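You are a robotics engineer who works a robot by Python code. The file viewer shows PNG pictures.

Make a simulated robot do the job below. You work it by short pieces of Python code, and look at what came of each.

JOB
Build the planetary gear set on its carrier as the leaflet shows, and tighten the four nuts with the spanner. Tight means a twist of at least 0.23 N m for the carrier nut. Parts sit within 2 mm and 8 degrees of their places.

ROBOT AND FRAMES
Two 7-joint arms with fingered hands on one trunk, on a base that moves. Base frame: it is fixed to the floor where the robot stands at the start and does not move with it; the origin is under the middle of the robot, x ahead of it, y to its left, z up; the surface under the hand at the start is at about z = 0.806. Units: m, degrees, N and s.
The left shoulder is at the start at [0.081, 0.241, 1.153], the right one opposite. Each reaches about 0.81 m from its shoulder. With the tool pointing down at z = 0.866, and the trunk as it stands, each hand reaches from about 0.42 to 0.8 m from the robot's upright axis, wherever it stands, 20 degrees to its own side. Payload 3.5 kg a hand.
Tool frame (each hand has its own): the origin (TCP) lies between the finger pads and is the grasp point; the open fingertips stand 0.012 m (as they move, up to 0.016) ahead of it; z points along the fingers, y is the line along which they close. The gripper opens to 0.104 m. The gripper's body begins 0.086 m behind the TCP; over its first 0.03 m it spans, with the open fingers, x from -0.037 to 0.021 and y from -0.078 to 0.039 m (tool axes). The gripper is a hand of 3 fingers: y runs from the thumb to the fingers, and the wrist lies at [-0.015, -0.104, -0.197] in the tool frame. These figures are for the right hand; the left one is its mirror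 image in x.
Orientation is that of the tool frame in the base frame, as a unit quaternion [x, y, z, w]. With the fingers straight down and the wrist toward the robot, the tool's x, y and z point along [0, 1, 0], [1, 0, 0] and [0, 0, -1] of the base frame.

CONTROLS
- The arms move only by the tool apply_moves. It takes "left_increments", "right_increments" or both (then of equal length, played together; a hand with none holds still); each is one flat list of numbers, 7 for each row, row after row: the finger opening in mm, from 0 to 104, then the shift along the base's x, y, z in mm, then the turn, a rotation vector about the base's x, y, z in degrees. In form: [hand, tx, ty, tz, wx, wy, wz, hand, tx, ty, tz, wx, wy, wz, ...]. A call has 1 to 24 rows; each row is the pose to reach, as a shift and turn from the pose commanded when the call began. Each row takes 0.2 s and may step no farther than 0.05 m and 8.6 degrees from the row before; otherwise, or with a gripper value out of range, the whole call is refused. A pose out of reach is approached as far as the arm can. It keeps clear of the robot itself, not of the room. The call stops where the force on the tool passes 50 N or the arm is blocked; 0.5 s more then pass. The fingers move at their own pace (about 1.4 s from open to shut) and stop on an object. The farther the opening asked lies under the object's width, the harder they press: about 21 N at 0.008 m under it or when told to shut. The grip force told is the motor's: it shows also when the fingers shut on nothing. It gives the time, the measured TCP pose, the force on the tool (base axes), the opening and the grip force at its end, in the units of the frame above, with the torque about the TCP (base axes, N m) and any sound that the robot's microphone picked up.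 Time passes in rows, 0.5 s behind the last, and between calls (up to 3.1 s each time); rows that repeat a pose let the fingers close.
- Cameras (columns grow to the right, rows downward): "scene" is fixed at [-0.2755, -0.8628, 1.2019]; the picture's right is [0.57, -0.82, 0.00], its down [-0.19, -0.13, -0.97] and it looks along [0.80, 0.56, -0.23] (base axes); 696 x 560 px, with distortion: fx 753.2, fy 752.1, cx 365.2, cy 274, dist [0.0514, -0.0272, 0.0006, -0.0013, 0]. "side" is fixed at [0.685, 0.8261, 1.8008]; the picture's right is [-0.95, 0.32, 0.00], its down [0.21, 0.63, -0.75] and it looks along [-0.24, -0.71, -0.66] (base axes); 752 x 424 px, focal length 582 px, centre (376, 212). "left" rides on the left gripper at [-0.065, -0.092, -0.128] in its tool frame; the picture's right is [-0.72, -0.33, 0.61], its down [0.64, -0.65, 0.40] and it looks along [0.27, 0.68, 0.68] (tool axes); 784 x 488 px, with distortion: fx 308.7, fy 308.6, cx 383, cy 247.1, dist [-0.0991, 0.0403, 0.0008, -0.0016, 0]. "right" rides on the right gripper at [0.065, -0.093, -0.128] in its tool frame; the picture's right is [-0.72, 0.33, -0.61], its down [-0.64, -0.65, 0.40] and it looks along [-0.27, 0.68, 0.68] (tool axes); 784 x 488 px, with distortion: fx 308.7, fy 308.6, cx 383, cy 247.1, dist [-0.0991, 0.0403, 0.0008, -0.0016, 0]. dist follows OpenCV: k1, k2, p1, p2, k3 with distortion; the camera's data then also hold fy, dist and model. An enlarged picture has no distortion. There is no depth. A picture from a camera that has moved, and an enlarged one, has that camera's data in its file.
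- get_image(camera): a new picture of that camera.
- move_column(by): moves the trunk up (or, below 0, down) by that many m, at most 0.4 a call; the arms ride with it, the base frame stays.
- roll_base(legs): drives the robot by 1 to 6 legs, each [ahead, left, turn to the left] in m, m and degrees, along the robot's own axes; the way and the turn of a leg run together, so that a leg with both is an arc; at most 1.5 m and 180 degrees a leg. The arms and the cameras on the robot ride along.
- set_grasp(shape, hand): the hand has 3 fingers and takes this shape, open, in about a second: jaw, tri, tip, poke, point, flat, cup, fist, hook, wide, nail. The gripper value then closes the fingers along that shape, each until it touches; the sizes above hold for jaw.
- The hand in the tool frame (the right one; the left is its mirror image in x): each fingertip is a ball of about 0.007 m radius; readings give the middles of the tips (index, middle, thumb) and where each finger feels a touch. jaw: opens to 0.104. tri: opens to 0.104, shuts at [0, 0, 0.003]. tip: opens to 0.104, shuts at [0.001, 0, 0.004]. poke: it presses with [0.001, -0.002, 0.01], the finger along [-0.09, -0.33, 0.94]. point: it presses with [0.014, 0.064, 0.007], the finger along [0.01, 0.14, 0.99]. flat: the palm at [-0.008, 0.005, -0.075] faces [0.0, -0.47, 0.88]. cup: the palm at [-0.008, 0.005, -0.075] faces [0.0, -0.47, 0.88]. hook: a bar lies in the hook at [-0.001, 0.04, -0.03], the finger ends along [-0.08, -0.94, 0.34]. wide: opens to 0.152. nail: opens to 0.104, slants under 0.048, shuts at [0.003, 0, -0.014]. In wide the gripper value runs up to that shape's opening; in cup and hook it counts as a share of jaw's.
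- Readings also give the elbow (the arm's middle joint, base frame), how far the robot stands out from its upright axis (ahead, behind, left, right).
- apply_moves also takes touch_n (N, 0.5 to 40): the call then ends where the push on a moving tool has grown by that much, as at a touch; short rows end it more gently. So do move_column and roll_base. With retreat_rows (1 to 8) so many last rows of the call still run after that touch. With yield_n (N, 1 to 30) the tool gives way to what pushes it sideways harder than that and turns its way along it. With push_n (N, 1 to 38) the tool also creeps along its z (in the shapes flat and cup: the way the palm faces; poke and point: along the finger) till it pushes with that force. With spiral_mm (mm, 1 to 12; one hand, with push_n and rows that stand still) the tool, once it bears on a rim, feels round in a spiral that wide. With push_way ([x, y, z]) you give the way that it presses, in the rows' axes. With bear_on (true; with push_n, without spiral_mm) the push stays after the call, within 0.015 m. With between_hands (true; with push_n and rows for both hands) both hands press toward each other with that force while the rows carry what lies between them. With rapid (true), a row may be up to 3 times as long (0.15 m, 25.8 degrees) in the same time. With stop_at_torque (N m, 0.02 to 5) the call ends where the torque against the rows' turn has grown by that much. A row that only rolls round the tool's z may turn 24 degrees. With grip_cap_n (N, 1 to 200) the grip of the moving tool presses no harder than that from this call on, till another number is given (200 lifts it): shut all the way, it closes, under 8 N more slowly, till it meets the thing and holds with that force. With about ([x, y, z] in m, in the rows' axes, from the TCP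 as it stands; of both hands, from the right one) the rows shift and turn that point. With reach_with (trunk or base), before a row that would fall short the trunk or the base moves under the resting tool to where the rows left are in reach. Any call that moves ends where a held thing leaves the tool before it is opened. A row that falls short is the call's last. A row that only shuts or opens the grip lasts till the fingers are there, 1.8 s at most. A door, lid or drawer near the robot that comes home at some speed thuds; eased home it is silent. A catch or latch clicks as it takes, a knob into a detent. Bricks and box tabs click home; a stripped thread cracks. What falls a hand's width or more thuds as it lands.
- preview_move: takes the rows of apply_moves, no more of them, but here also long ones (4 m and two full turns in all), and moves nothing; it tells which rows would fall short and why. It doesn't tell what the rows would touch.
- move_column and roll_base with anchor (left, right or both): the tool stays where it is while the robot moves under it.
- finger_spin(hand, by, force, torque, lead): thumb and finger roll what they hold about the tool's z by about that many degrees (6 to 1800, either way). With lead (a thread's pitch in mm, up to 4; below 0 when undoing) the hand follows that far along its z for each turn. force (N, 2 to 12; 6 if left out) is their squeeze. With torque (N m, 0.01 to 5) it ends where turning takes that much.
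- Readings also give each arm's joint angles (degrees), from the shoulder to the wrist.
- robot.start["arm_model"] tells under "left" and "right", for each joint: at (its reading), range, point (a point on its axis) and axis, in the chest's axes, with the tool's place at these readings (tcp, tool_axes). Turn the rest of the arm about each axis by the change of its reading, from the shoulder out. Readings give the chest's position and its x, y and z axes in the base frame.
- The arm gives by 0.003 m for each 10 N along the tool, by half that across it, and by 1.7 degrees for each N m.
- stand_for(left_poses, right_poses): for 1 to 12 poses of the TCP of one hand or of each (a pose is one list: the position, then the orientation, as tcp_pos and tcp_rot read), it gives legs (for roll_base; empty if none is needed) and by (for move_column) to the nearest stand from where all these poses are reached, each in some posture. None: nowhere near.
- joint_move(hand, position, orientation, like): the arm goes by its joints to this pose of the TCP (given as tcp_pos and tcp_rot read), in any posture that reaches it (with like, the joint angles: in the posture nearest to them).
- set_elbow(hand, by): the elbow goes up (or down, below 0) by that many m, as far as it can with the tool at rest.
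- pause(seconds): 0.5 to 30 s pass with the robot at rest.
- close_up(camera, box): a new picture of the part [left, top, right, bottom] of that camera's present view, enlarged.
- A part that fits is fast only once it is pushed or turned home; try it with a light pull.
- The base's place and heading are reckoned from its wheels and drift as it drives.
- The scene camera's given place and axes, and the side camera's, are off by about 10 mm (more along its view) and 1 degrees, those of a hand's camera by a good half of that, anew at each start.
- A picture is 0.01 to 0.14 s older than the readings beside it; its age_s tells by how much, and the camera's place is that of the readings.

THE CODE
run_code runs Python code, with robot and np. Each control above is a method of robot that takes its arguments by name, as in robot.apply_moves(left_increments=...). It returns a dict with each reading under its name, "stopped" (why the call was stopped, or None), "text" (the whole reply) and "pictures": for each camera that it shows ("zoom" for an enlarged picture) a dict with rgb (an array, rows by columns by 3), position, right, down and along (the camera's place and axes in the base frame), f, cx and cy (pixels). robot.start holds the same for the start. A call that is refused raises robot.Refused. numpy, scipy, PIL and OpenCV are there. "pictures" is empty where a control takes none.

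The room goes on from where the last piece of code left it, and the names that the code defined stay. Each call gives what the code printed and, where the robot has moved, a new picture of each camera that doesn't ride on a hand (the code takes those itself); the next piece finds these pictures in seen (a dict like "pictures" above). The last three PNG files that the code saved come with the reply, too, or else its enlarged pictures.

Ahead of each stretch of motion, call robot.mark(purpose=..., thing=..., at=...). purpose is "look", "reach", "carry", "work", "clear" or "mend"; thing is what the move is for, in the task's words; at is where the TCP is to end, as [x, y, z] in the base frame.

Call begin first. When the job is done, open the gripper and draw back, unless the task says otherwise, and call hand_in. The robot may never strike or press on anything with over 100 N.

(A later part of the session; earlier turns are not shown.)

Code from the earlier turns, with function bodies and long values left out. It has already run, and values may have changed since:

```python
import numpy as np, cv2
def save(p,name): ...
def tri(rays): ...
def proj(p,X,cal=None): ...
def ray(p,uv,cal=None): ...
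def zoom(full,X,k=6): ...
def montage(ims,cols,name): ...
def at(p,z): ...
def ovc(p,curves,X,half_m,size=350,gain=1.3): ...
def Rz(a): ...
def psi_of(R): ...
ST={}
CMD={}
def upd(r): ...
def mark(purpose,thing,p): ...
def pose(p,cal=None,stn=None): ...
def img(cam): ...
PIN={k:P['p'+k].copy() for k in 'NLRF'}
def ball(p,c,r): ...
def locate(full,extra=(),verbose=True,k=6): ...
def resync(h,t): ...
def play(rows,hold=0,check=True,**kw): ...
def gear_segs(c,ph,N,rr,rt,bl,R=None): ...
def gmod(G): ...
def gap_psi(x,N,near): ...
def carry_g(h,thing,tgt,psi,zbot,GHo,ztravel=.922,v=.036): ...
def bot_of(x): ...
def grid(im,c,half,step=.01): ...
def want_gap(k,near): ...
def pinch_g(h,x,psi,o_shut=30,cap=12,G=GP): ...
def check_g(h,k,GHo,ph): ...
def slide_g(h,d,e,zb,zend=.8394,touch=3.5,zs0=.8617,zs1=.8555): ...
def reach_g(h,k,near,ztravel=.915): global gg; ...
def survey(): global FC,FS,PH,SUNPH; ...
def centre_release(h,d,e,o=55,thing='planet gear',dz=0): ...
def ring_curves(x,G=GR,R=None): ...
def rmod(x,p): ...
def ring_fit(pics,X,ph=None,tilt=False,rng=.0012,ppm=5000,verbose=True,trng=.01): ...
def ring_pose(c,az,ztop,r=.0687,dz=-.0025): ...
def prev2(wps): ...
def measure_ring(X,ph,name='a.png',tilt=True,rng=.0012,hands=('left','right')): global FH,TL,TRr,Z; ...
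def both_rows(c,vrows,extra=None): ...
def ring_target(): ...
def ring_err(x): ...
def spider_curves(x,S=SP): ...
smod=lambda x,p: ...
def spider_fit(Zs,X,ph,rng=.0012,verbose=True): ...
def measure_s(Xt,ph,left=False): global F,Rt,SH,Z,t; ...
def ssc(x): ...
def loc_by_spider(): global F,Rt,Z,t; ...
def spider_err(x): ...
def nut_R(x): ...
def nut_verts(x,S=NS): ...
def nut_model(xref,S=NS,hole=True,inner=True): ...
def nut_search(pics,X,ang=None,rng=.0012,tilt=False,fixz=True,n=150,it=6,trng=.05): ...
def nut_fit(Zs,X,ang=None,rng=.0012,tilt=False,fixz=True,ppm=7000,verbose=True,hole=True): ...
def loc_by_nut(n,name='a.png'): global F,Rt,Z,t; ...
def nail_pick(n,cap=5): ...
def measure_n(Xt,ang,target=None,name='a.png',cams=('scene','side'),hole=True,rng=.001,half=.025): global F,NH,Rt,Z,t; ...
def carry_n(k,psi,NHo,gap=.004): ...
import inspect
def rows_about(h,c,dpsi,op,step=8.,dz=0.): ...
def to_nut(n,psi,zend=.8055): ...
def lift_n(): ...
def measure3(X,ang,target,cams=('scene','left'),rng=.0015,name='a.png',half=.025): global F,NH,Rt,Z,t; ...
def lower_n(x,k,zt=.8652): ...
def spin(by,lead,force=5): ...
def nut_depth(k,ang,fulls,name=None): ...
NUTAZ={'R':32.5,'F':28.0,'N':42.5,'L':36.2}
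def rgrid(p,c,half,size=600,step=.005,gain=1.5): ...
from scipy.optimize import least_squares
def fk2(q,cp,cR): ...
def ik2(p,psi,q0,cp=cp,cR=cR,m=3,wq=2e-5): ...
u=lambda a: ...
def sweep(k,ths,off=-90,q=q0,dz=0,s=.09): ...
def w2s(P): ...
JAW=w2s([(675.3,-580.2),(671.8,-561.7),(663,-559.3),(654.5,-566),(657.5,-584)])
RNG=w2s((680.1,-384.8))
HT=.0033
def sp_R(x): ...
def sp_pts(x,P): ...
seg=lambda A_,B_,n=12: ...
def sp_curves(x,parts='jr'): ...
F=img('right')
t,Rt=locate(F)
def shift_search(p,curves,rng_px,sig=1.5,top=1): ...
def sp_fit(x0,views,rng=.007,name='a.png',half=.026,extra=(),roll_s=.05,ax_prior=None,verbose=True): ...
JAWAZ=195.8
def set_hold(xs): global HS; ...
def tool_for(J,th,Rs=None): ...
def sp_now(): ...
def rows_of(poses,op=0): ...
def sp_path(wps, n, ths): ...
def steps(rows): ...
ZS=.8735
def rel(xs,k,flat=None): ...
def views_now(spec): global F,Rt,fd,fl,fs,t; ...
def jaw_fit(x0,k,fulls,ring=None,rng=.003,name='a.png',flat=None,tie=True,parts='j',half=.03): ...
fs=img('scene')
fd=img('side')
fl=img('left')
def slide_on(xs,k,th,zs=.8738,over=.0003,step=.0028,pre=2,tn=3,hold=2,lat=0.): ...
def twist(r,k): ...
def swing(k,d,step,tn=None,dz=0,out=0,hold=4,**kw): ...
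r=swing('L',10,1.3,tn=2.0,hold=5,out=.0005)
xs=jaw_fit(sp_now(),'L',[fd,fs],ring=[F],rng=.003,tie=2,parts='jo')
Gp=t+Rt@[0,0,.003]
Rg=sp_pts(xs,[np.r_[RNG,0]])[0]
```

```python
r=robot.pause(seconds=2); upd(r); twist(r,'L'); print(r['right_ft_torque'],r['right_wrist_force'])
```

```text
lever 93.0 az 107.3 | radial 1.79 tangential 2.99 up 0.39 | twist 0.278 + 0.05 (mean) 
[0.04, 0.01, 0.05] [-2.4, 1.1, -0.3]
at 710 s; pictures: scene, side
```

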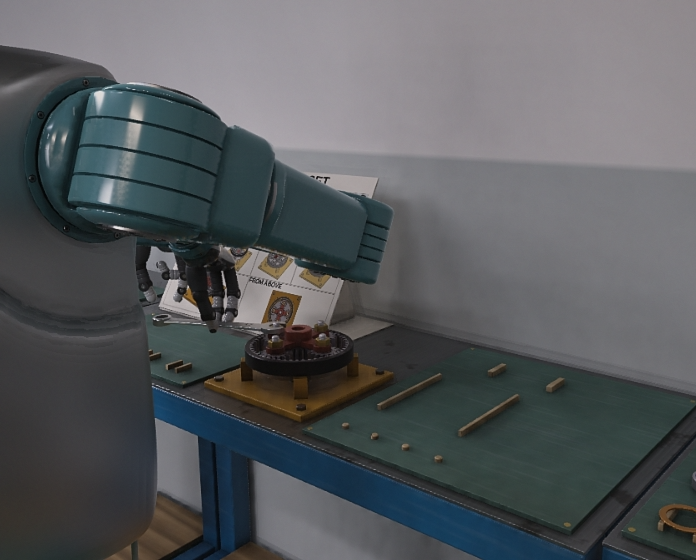

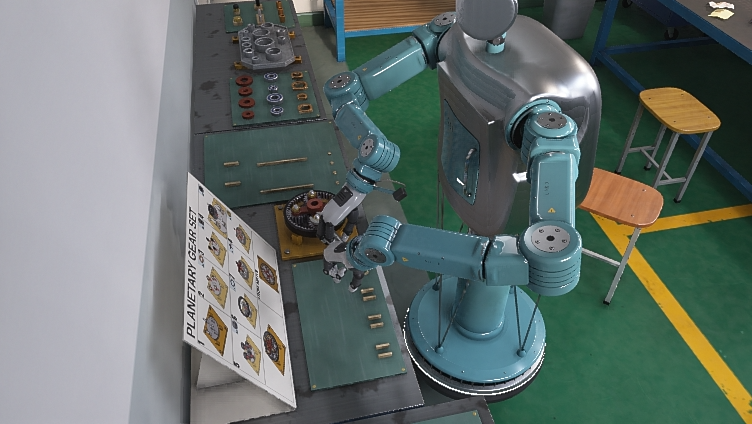

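```python
TW={'L':.325}
def slide_off(k,th,back=4.5,up=.030,out=.019):
    p0,R0=CMD['right']; c=at(PIN[k],p0[2]); poses=[]
    for w in (.5,1): Q=Rz(back*w); poses.append((c+Q@(p0-c)-u(th+back+JAWAZ)*.001*w,Q@R0))
    p1,R1=poses[-1]; b=-u(th+back+JAWAZ)
    for s,z in ((.004,0),(.010,0),(out-.003,.001),(out,.008),(out+.001,.02),(out+.001,up)): poses.append((p1+b*s+[0,0,z],R1))
    r=play({'right':rows_of(poses)}); print(r.get('right_touch')); return r
mark('carry','spanner, to the right nut',at(PIN['R'],.877)+.115*u(230))
r=slide_off('L',106.3)
V=views_now([('scene','j'),('left','j'),('right','r'),('left','r'),('scene','r')]); resync('right',t)
xs=sp_fit(sp_now(),V,rng=.005)
```

```text
t=712.4 right tcp [ 0.4581 -0.0616  0.9055] psi 21.2 err [2.4 2.  0.3] [-0.1 -0.1 -0. ] F [0.4, -0.7, -2.1] T [0.01, -0.01, 0.01] open 0.0123 grip 17.9 | stopped: None
[[0.008, 0.0072, 0.0039], [-0.0086, 0.008, 0.004], [0.0006, -0.0084, 0.0031]]
loc ['dL_nr', 'dL_fl', 'F'] maxres 0.3 stn [-1.5  0.1 -1.5] [ 0.11  0.06 -0.11] tool [ 0.4573 -0.0616  0.9048] minus cmd [ 1.6  1.9 -0.4] [ 0.15  0.   -0.06]
   scene j [-0.8 -0.2] 0.76;   left j [ 1.2 -0.5] 0.79;   right r [-1.  0.] 0.41;   left r [0.7 1.8] 0.47;   scene r [2.  1.5] 0.44;
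 spanner G [ 0.4559 -0.0619  0.9012] J [ 0.4904 -0.1462  0.9023] theta 110.27 pitch(ring up) -0.64 roll -0.82 [0.52, 0.98, 0.73, 0.63, 0.29]
at 712 s; pictures: scene, side, a.png
```

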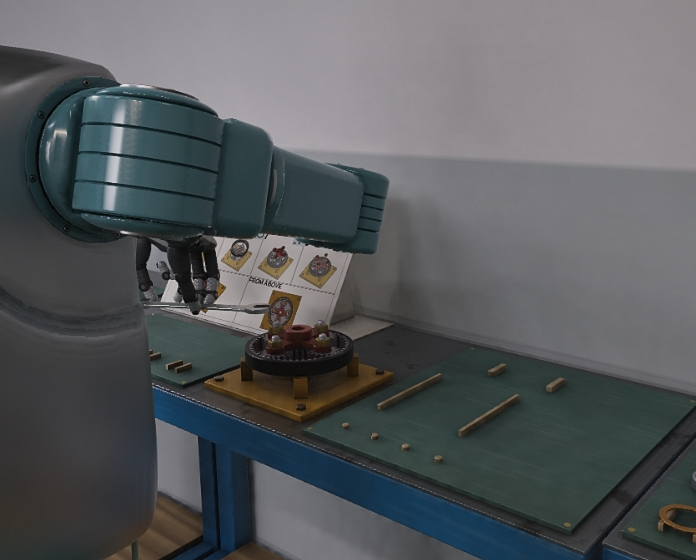

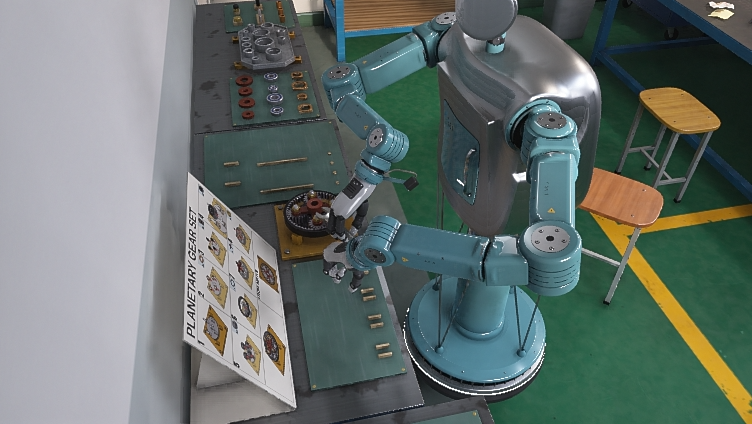

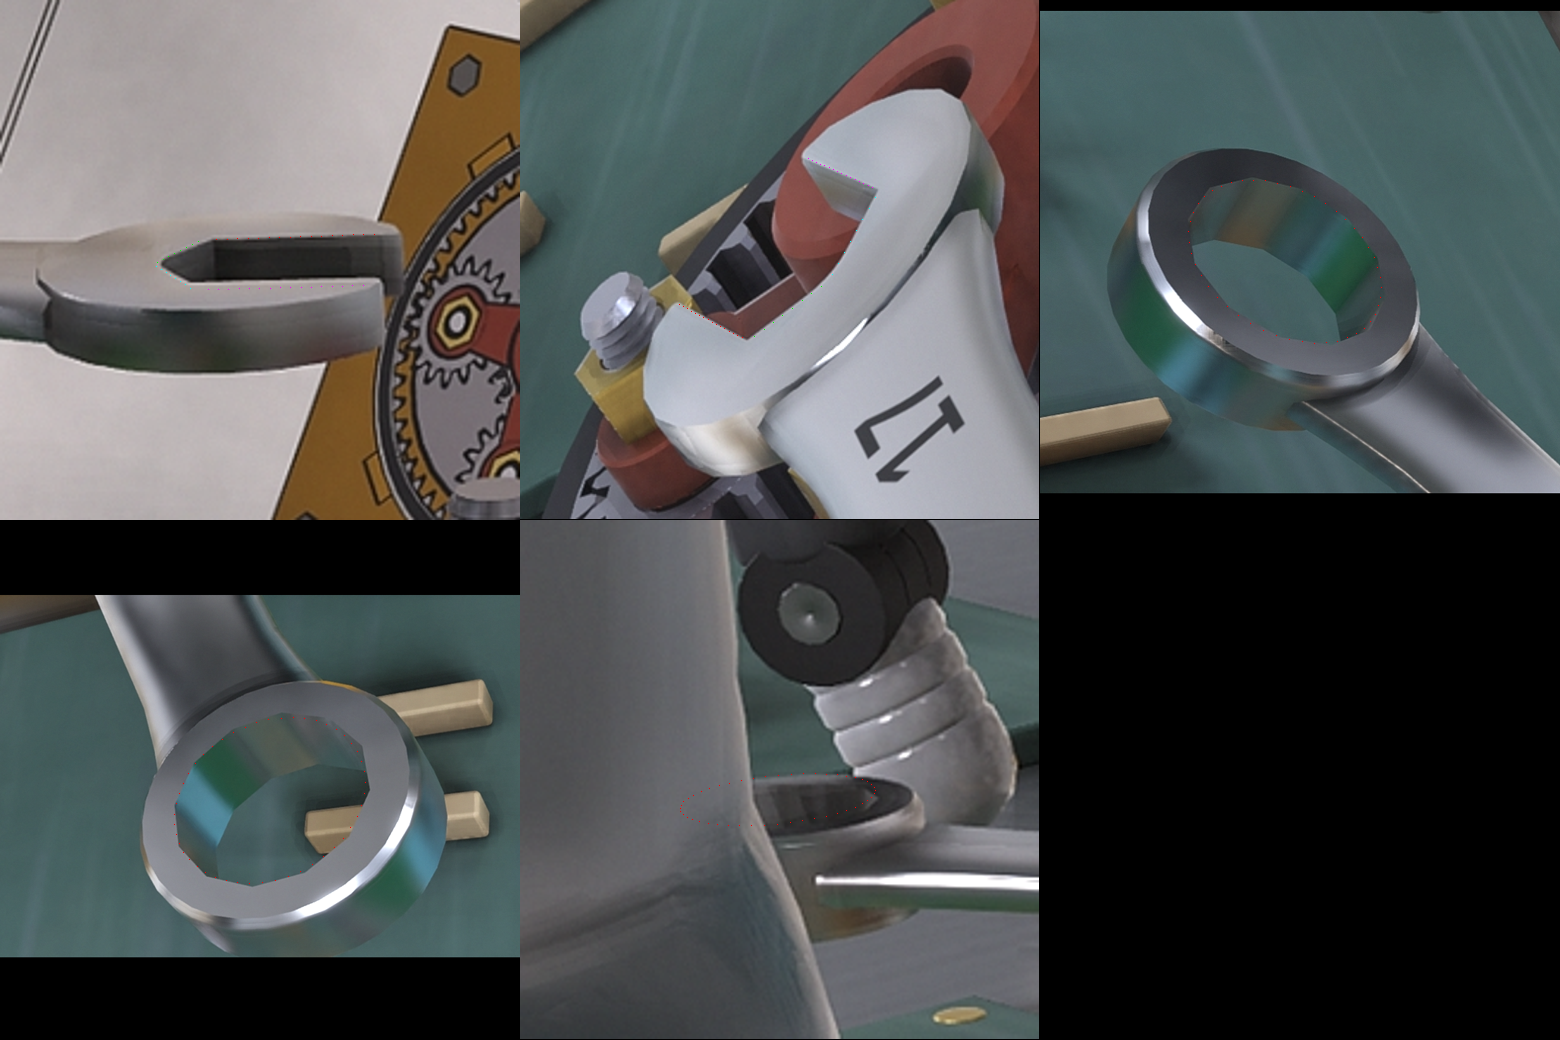

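```python
print(ST['right_fingertips'],(Rt.T@(xs[:3]-t)*1000).round(1))
Gp=t+Rt@[0,0,.003]; tips=t+F['tips']@Rt.T; cv=lambda z:[ball(z,q,.007) for q in tips]+sp_curves(xs,'h')
montage([ovc(z,cv(z),Gp,.026,size=600) for z in (zoom(F,Gp,3),zoom(fs,Gp),zoom(fl,Gp,4))],3,'b.png')
set_hold(xs)
th=NUTAZ['R']+30-JAWAZ+360; Jh=at(PIN['R'],.8742)-.024*u(th+JAWAZ); pe,Re=tool_for(Jh,th); p0=CMD['right'][0]; print(th,Jh,pe,psi_of(Re))
poses=sp_path([p0,at(p0,p0[2]+.002),at(pe,.907),pe],21,(xs[3]*1000,th)); rows=rows_of(poses+[poses[-1]]*3); print(steps(rows)); print(rows.round(1))
print(robot.preview_move(right_increments=[float(v) for v in rows.ravel()])['text'])
```

```text
[[0.0078, 0.0127, 0.004], [-0.0082, 0.0127, 0.0026], [0.0001, -0.014, 0.002]] [ 0.5 -1.5  3.5]
226.01687368957673 [ 0.4835 -0.2775  0.8742] [ 0.4218 -0.344   0.8777] 136.921830883143
(np.float64(20.4), np.float64(8.1))
[[   0.    -0.3   -2.5    0.5    0.     0.     0. ]
 [   0.    -1.2   -9.3    1.4    0.     0.     3.4]
 [   0.    -3.   -23.8    2.     0.     0.1    9.7]
 [   0.    -5.4  -43.1    2.     0.     0.2   17.4]
 [   0.    -8.   -63.3    2.     0.     0.2   25.5]
 [   0.   -10.4  -82.6    2.1    0.     0.3   33.2]
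 [   0.   -12.8 -102.     2.1   -0.     0.4   41. ]
 [   0.   -15.4 -122.2    2.1   -0.1    0.5   49.1]
 [   0.   -17.8 -141.5    2.1   -0.1    0.5   56.8]
 [   0.   -20.2 -160.9    2.1   -0.2    0.6   64.5]
 [   0.   -22.8 -181.1    2.1   -0.2    0.7   72.6]
 [   0.   -25.2 -200.4    2.2   -0.3    0.7   80.4]
 [   0.   -27.7 -219.7    2.2   -0.4    0.8   88.1]
 [   0.   -30.2 -239.9    2.2   -0.5    0.8   96.2]
 [   0.   -32.6 -259.2    2.1   -0.6    0.9  103.9]
 [   0.   -34.7 -275.5    0.8   -0.7    0.9  111.7]
 [   0.   -35.5 -281.9   -5.5   -0.8    0.9  115.7]
 [   0.   -35.6 -282.4  -14.2   -0.8    0.9  115.7]
 [   0.   -35.6 -282.4  -21.4   -0.8    0.9  115.7]
 [   0.   -35.6 -282.4  -25.4   -0.8    0.9  115.7]
 [   0.   -35.6 -282.4  -27.    -0.8    0.9  115.7]
 [   0.   -35.6 -282.4  -27.    -0.8    0.9  115.7]
 [   0.   -35.6 -282.4  -27.    -0.8    0.9  115.7]
 [   0.   -35.6 -282.4  -27.    -0.8    0.9  115.7]]
every row is in reach
right fingertips at the last pose, as now bent (base frame): [[0.407, -0.342, 0.875], [0.418, -0.331, 0.876], [0.432, -0.355, 0.877]]
at 712 s; pictures: scene, side, b.png
```

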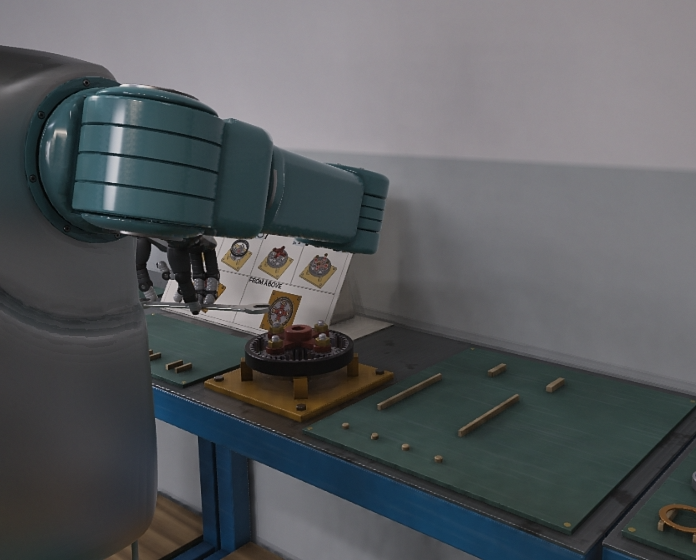

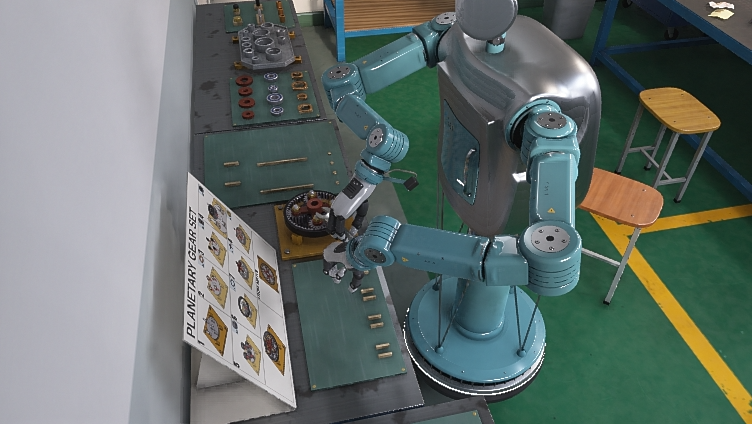

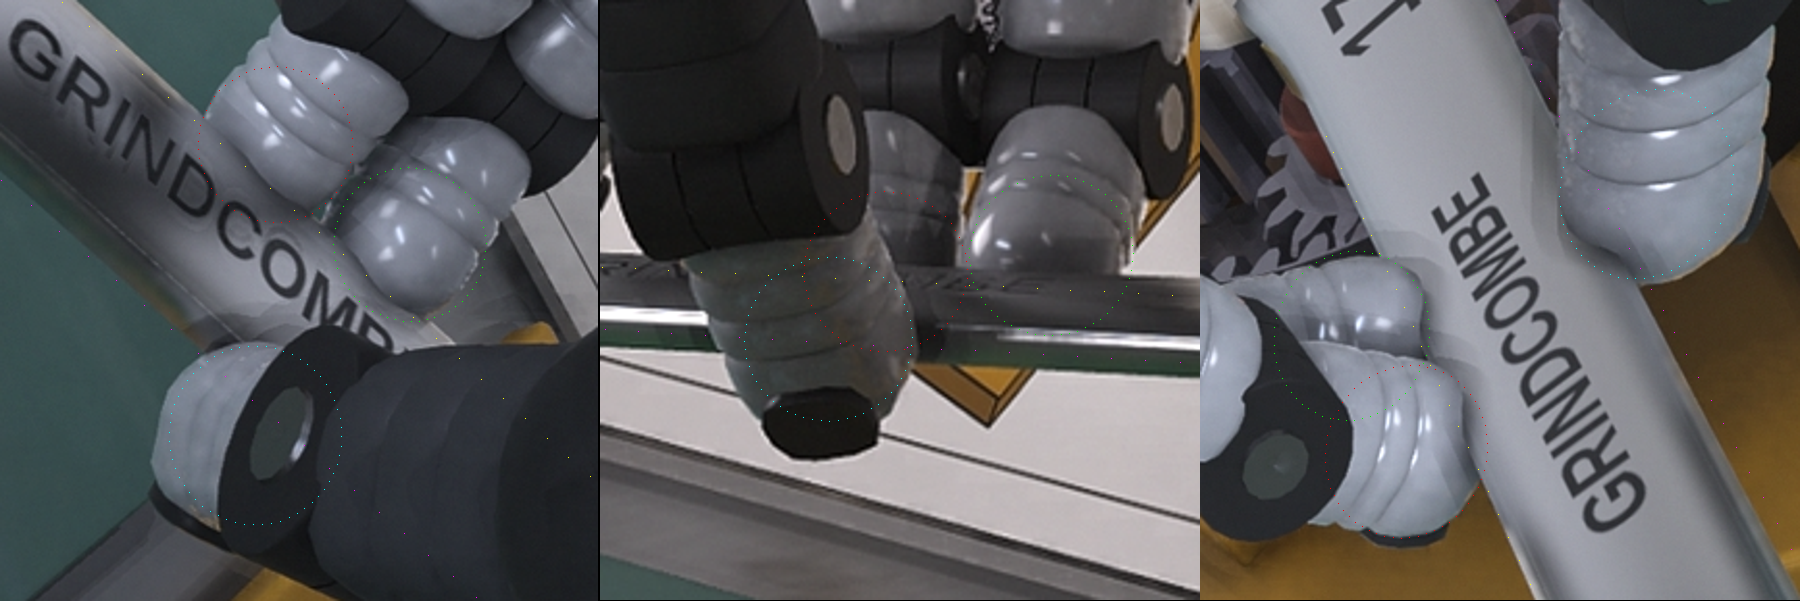

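```python
r=play({'right':rows}); print(ST['right_fingertips'],r.get('right_touch'),ST['right_joint angles'],r.get('right_mean force'))
V=views_now([('side','j'),('scene','j')]); resync('right',t)
xs=jaw_fit(sp_now(),'R',[fd,fs],ring=[F,fs],rng=.004)
```

```text
t=717.3 right tcp [ 0.4224 -0.3454  0.8802] psi 136.6 err [ 0.6 -1.4  2.5] [-0.2 -0.3 -0.4] F [0.7, 0.0, -0.7] T [0.01, -0.02, 0.0] open 0.0127 grip 18.0 | stopped: None
[[0.0078, 0.0127, 0.004], [-0.009, 0.0114, 0.0028], [0.0005, -0.0147, 0.0026]] [[0.0075, 0.0096, 0.0042], [-0.009, 0.0076, 0.0028], [0.0004, -0.01, 0.003]] [83.0, 44.2, -80.6, 97.4, 114.9, -83.2, -87.8] [-0.21, -0.02, -1.42]
loc ['L', 'R', 'F'] maxres 0.5 stn [-1.1 -0.7 -0.9] [ 0.03 -0.02  0.06] tool [ 0.4216 -0.3449  0.8788] minus cmd [-0.1 -0.9  1.1] [-0.06 -0.23 -0.22]
  tie side [ 0.   -0.17] 0.5; jaw [-2.2 -0.8] 0.52
  tie scene [-1.5  1. ] 0.1; jaw [ 4.  -1.3] 0.6
  ring right [ 2.5 -1.5] 0.33
  ring scene [-4.   0.8] 0.53
 spanner G [ 0.4234 -0.3461  0.8767] J [ 0.488  -0.2819  0.8763] theta -137.23 pitch(ring up) 0.23 roll 0.92 [1.0, 0.88, 0.14, 0.22]
 nut ahead 25.34 left 7.48 up -2.83 mm; jaw minus nut -3.25 deg
at 717 s; pictures: scene, side, a.png
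```

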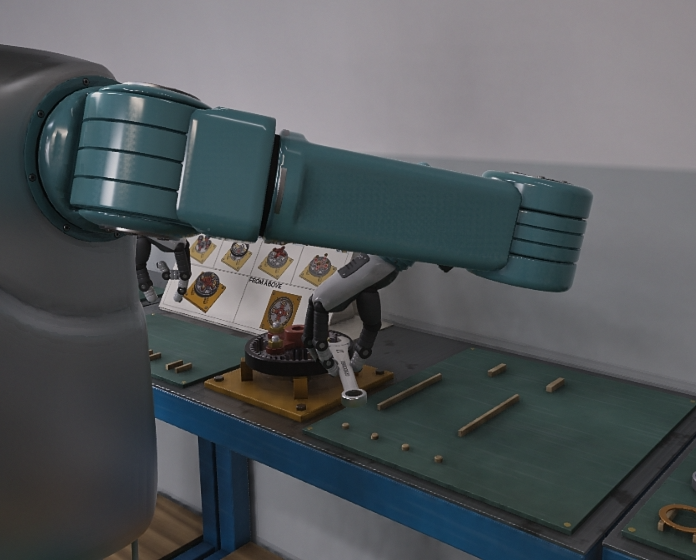

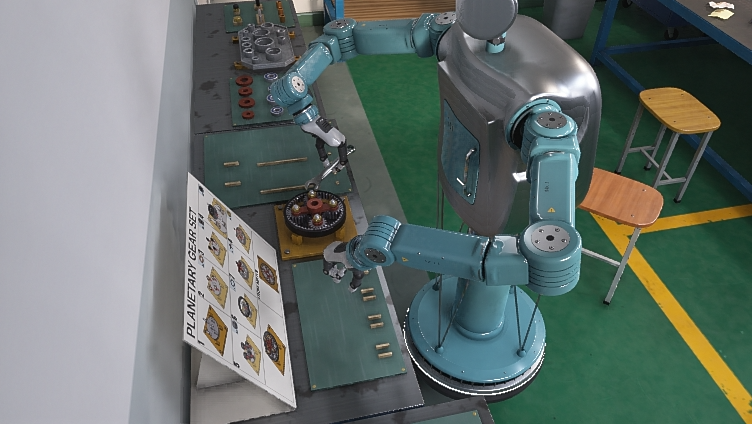

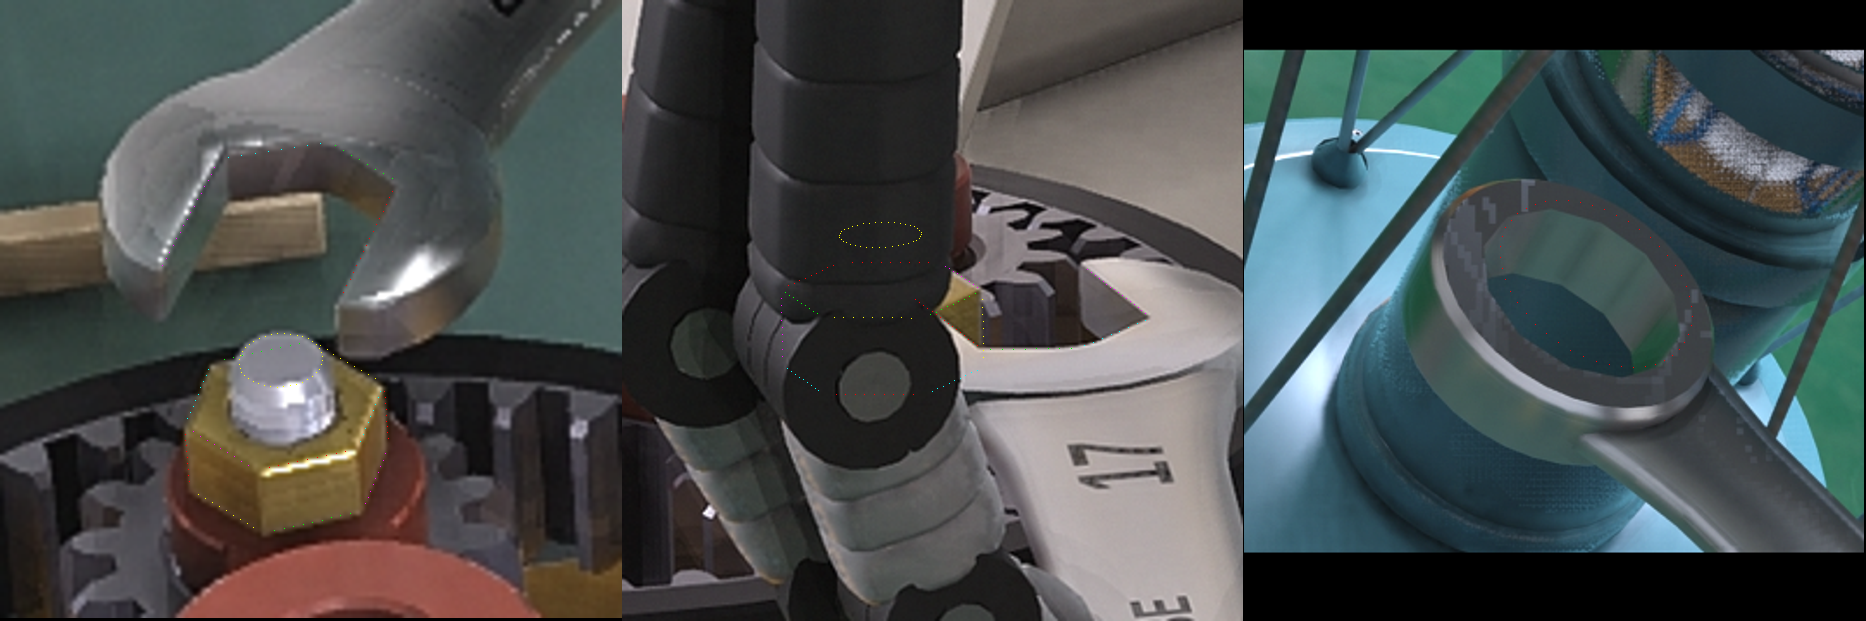

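```python
x1=xs.copy(); x1[3]+=.360
xs=sp_fit(x1,[(fd,'j'),(fs,'j'),(F,'r'),(fs,'r'),(fd,'r')],rng=.0035); rel(xs,'R')
print((Rt.T@(xs[:3]-t)*1000).round(1))
Gp=t+Rt@[0,0,.003]; tips=t+F['tips']@Rt.T; cv=lambda z:[ball(z,q,.007) for q in tips]+sp_curves(xs,'h')
montage([ovc(z,cv(z),Gp,.026,size=600) for z in (zoom(F,Gp,3),zoom(fs,Gp),zoom(fd,Gp))],3,'b.png')
```

```text
side j [ 0.  -0.2] 0.59;   scene j [0.3 0. ] 0.7;   right r [-1.5  0.8] 0.45;   scene r [-0.3  2.5] 0.77;   side r [0.5 0.5] 0.47;
 spanner G [ 0.423  -0.3464  0.8756] J [ 0.4877 -0.2823  0.8765] theta 222.71 pitch(ring up) -0.62 roll 0.95 [0.96, 0.88, 0.84, 0.67, 0.55]
 nut ahead 25.85 left 7.39 up -3.02 mm; jaw minus nut -3.30 deg
[ 0.3 -2.   3.2]
at 717 s; pictures: a.png, b.png
```

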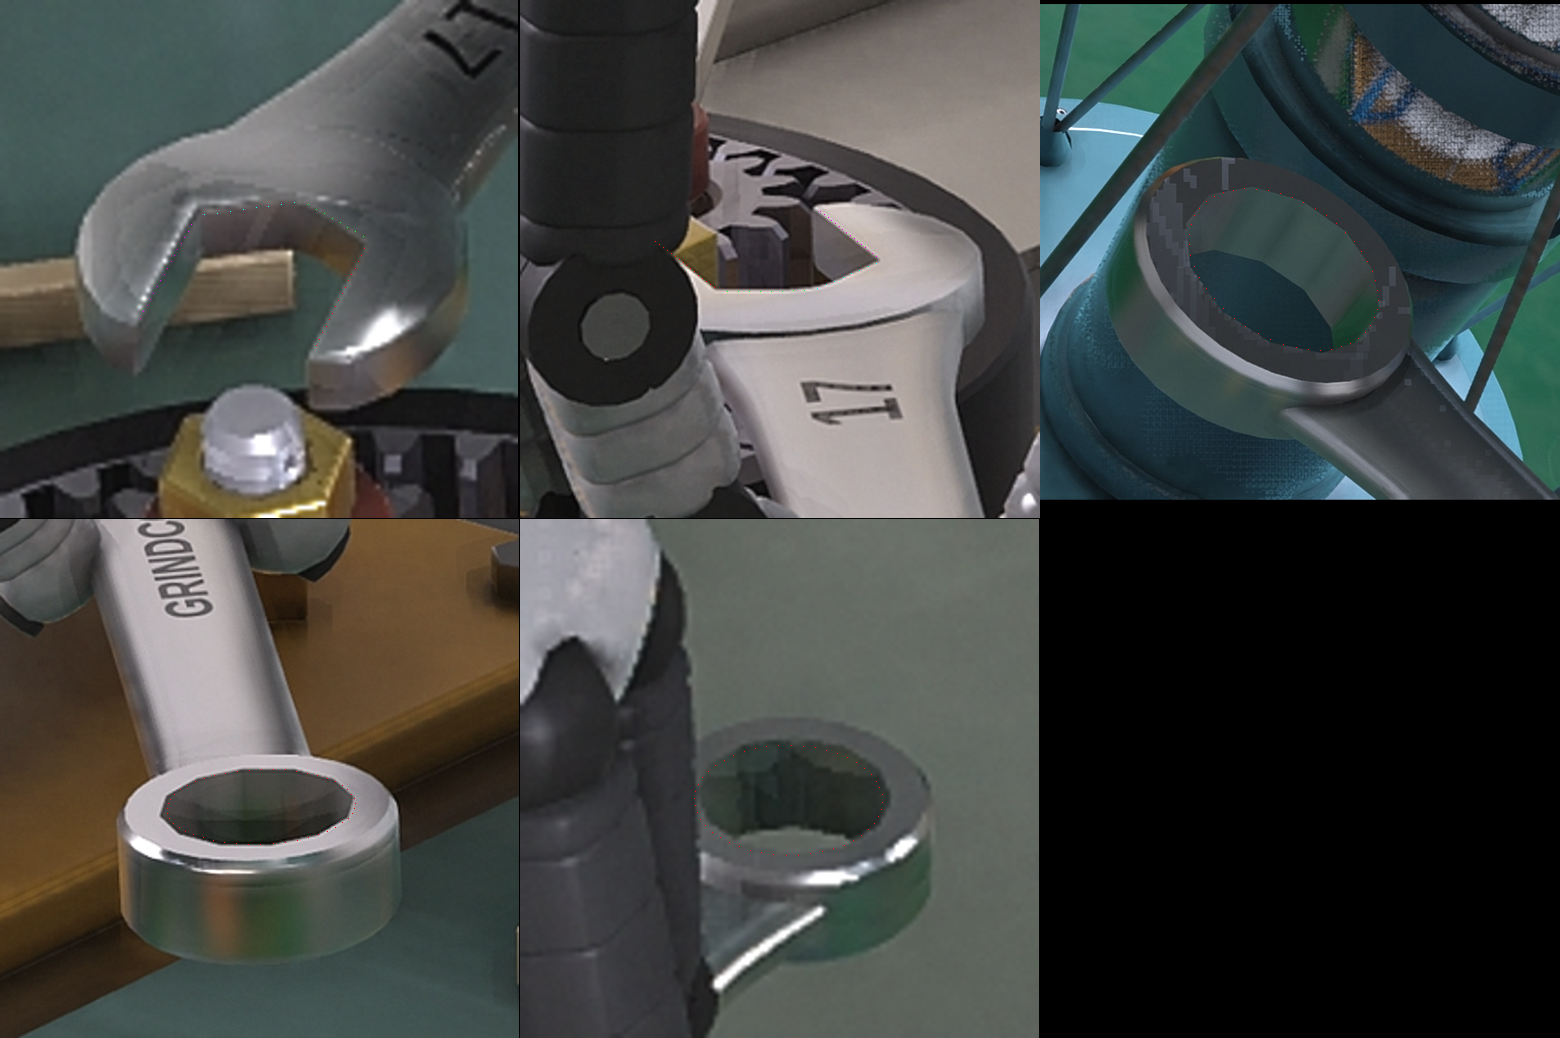

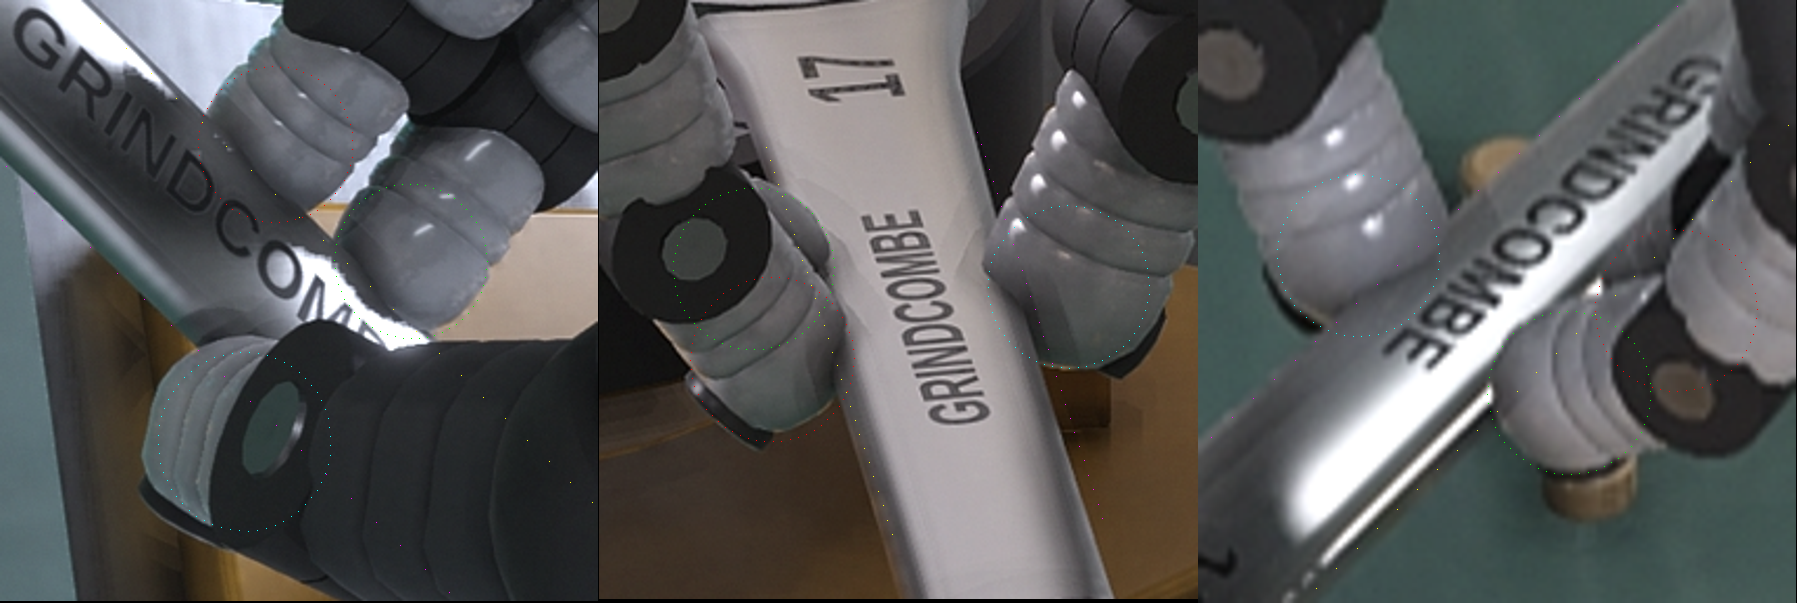

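```python
mark('work','right nut, spanner',tool_for(at(PIN['R'],ZS),th)[0])
r=slide_on(xs,'R',th,zs=.8733,over=-.0008,pre=4)
V=views_now([('side','j'),('scene','j')]); resync('right',t)
xs=jaw_fit(sp_now(),'R',[fd,fs],ring=[fs],rng=.004,tie=2)
```

```text
14 (np.float64(2.6), np.float64(0.9))
t=719.6 right tcp [ 0.4274 -0.3343  0.877 ] psi 140.1 err [ -4.8 -10.9   0.5] [-0.  -0.2 -0.1] F [-0.1, 0.0, 0.2] T [0.0, 0.03, 0.01] open 0.0 grip 10.0 | stopped: stopped in row 10 (right hand): the held thing left the tool; the commanded pose is now the measured one
    ['stopped in row 10 (right hand): the held thing left the tool; the commanded pose is now the measured one']
None None
loc ['R', 'F'] maxres 0.3 stn [-2.   0.2 -1.3] [-0.01  0.01  0.11] tool [ 0.4264 -0.3333  0.8761] minus cmd [-1.   1.  -0.9] [-0.08 -0.11  0.19]
  tie side [0.  1.5] 0.46; jaw [-1.7  2.7] 0.34
  tie scene [-0.33  1.17] 0.09; jaw [-2.7 -1.5] 0.24
  ring scene [2.3 1.2] 0.12
 spanner G [ 0.4352 -0.3284  0.8699] J [ 0.4937 -0.2586  0.8724] theta -131.98 pitch(ring up) -1.62 roll 0.64 [0.58, 0.48, 0.2]
 nut ahead 2.51 left -0.09 up 1.09 mm; jaw minus nut 2.00 deg
at 720 s; pictures: scene, side, a.png
```

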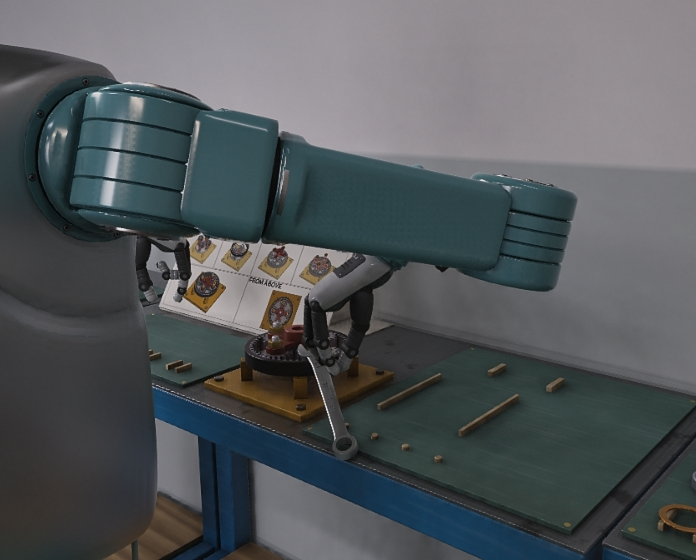

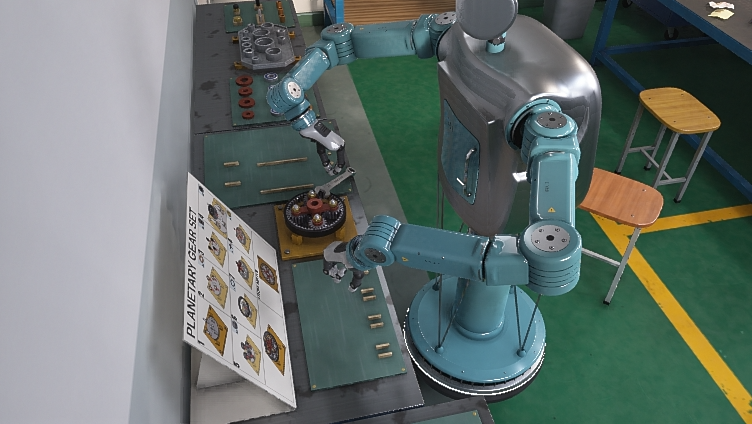

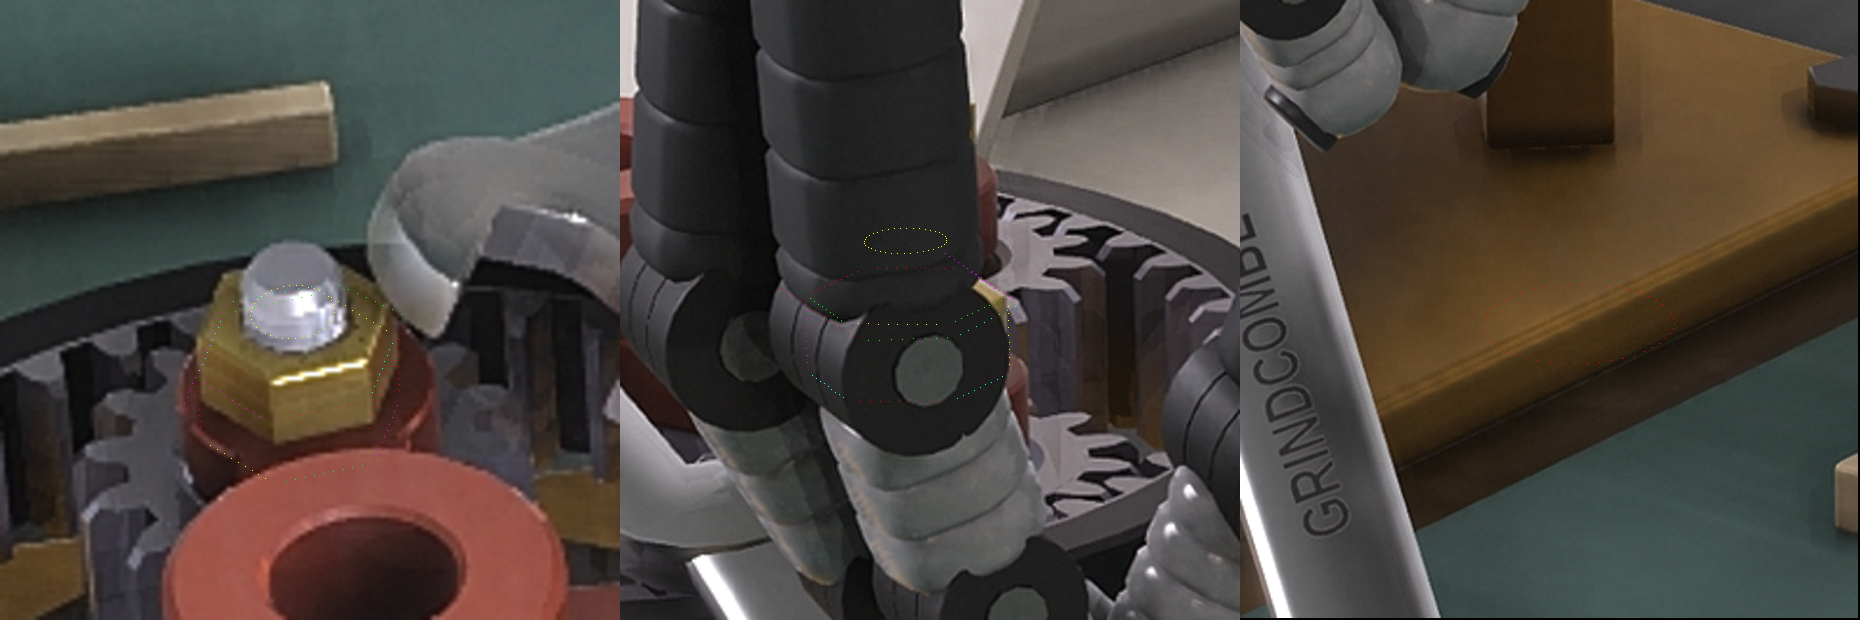

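```python
print(r['text'][:300]); print([l for l in r['text'].split('\n') if 'sound' in l.lower() or 'hear' in l.lower()])
fs=img('scene'); fd=img('side'); F=img('right'); t,Rt=locate(F); save(F,'b.png')
X=np.array([.41,-.34,.835])
montage([ovc(zoom(fs,X,3),[],X,.11,size=800),ovc(zoom(fd,X,3.5),[],X,.11,size=800)],2,'a.png')
```

```text
clock: 719.6
left_tcp_pos: [0.4991, 0.0593, 0.8904]
left_tcp_rot: [0.953, 0.304, -0.001, 0.0]
left_wrist_force: [0.5, -0.7, 0.1]
left_ft_torque: [0.0, -0.01, -0.02]
left_opening: 0.0239
left_finger_force: 0.1
left_shape: tip
left_fingertips: [[0.0, 0.018, 0.0039], [0.0082, -0.0041, -0.0464], [-0.000
[]
loc ['R', 'F'] maxres 0.3 stn [-1.9  0.2 -1.4] [-0.01  0.01  0.12] tool [ 0.4264 -0.3333  0.8761] minus cmd [ 0.  0. -0.] [-0.08 -0.11  0.19]
at 720 s; pictures: b.png, a.png
```

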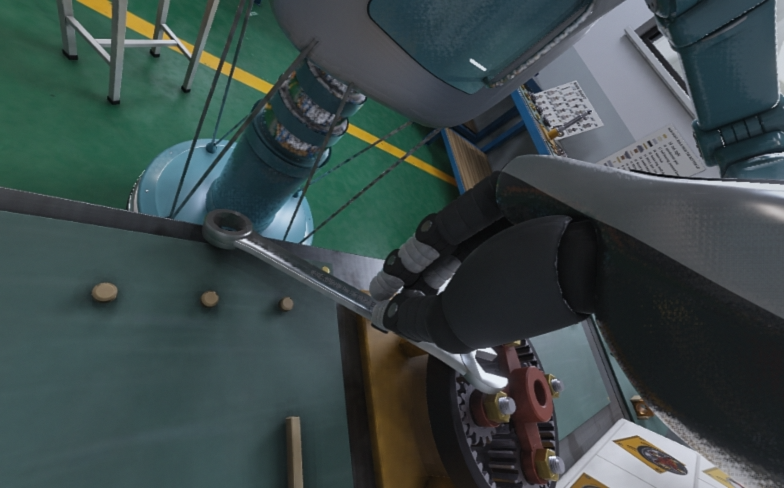

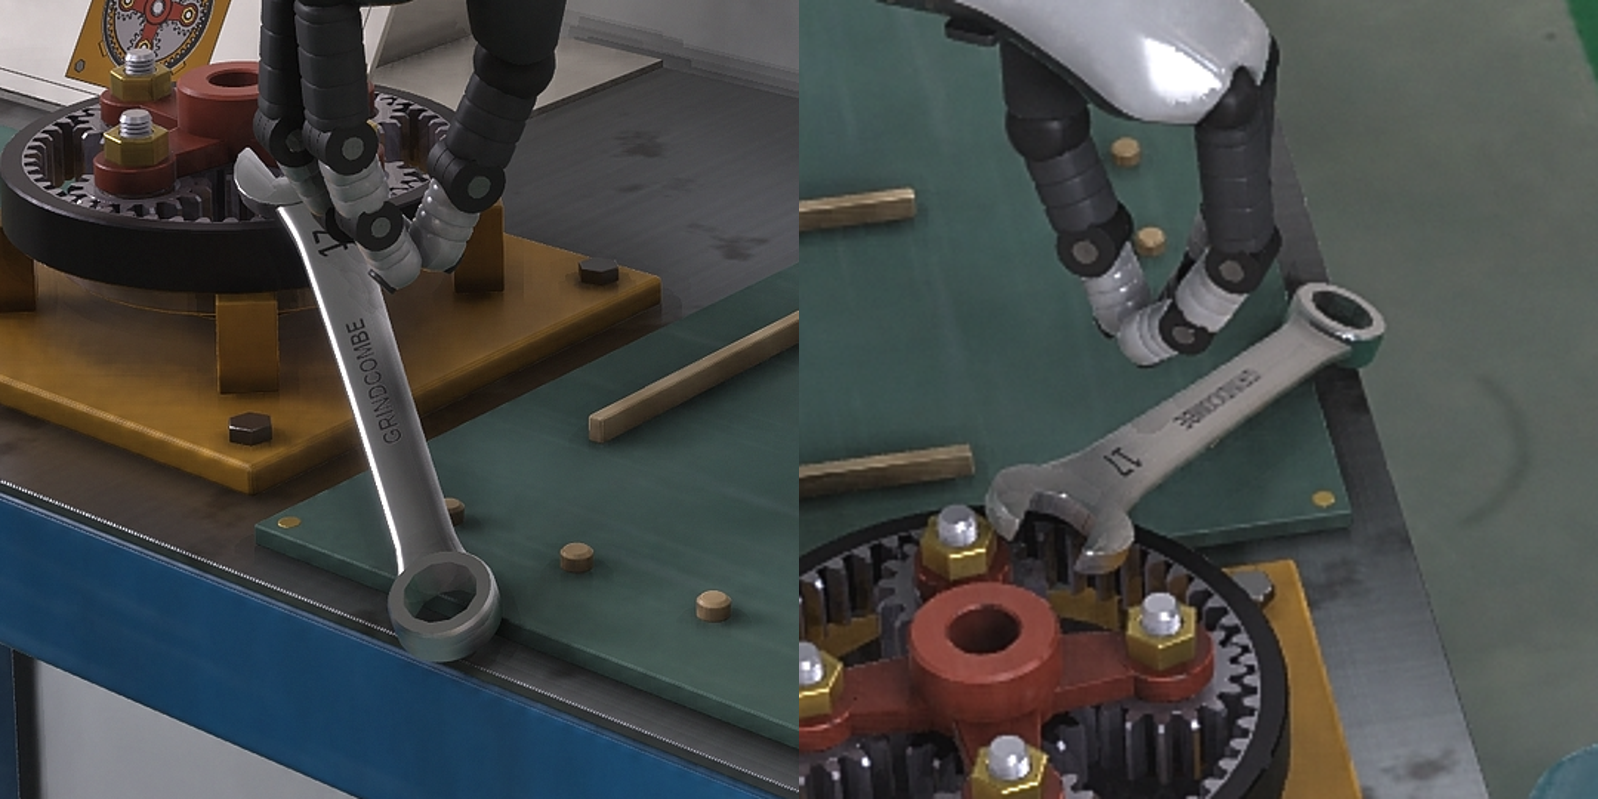

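```python
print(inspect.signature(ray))
Rg=tri([ray(fs,(344,443)),ray(fd,(349.3,171.3)),ray(F,(230,224))]); print(Rg)
zs_=zoom(fs,X,3); zd_=zoom(fd,X,3.5); save(zd_,'b.png'); print(zd_['rgb'].shape)
Xj=np.array([.472,-.266,.868]); zr=zoom(F,Xj,4); save(zr,'c.png'); zd2=zoom(fd,Xj,6); save(zd2,'a.png'); print(zr['rgb'].shape)
```

```text
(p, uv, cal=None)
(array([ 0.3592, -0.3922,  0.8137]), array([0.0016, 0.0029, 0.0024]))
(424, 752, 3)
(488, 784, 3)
at 720 s; pictures: b.png, c.png, a.png
```

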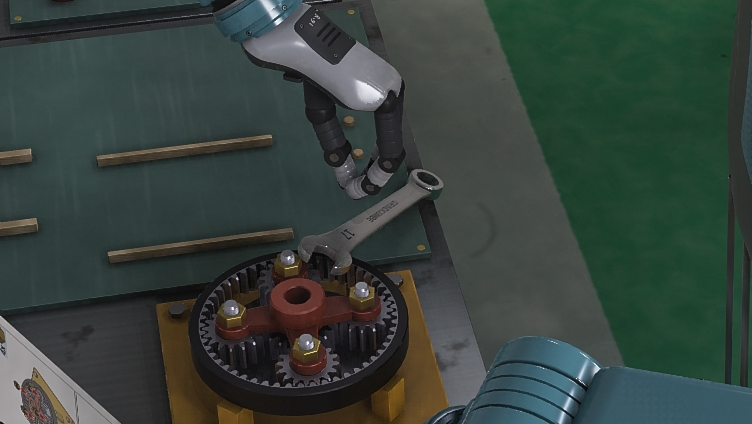

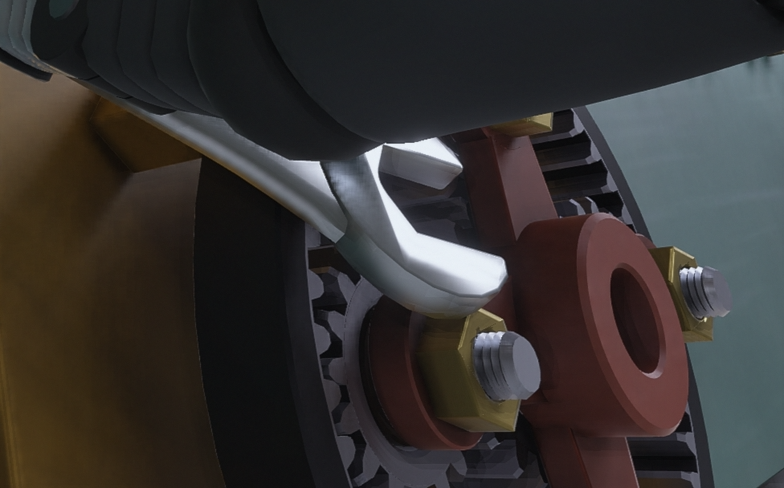

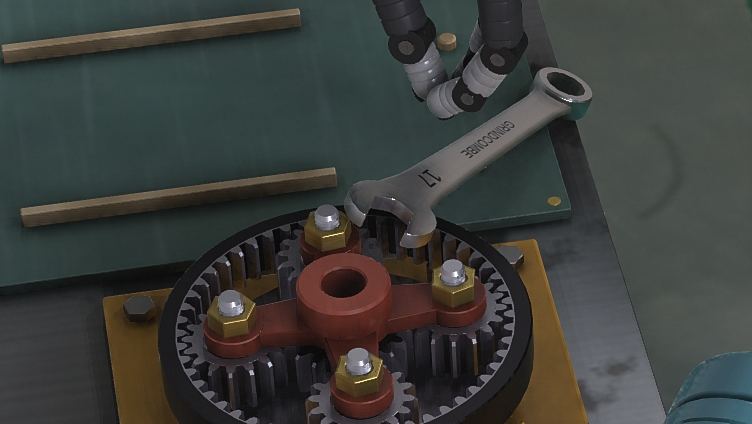

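```python
J3=np.c_[JAW,np.full(5,HT)]; R3=np.r_[RNG,.0056]
obs=[(zd2,J3[4],(363,215)),(zd2,J3[3],(373,196)),(zd2,J3[2],(395,197)),(zd2,J3[1],(414,214)),(zd2,J3[0],(402,238)),(zd2,R3,(563,84)),
     (zr,J3[4],(505,257)),(zr,J3[3],(417,231)),(zr,J3[2],(385,190)),(zr,J3[1],(384,145)),(zr,J3[0],(458,165)),(fs,R3,(344,443)),(F,R3,(230,224))]
def res(x): return np.concatenate([(proj(p,sp_pts(x,[L]))[0]-uv)/p['f']*np.linalg.norm(pose(p)[0]-x[:3])*1000 for p,L,uv in obs])
s=least_squares(res,np.array([.415,-.328,.838,.226,.02,-.02]),x_scale=.001,loss='soft_l1'); print(s.x,s.fun.round(1))
xs=sp_fit(s.x,[(fd,'jo'),(F,'j'),(F,'r'),(fs,'r'),(fd,'r'),(fs,'h')],rng=.0015,roll_s=.2)
```

```text
[ 0.4162 -0.3261  0.8417  0.2263  0.0009 -0.0497] [ 0.4  0.   0.2 -0.1  0.6  1.8 -0.8  0.2  0.7 -1.4 -0.3  0.1  0.4  0.6  1.2  0.5 -0.9 -1.9 -0.6  0.3  0.4  1.2  0.7  0.5  0.5 -1.3]
   side jo [-0.7  1.5] 0.45;   right j [-0.3 -0.3] 0.72;   right r [-1.  0.] 0.24;   scene r [-0.7  0.7] 0.51;   side r [ 0.5 -0.2] 0.77;   scene h [-0.8  0.7] 0.32;
 spanner G [ 0.4149 -0.3265  0.8414] J [ 0.4683 -0.2588  0.8709] theta 226.59 pitch(ring up) -19.13 roll 16.56 [0.63, 0.71, 0.14, 0.78, 1.0, 0.2]
at 720 s; pictures: a.png
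```

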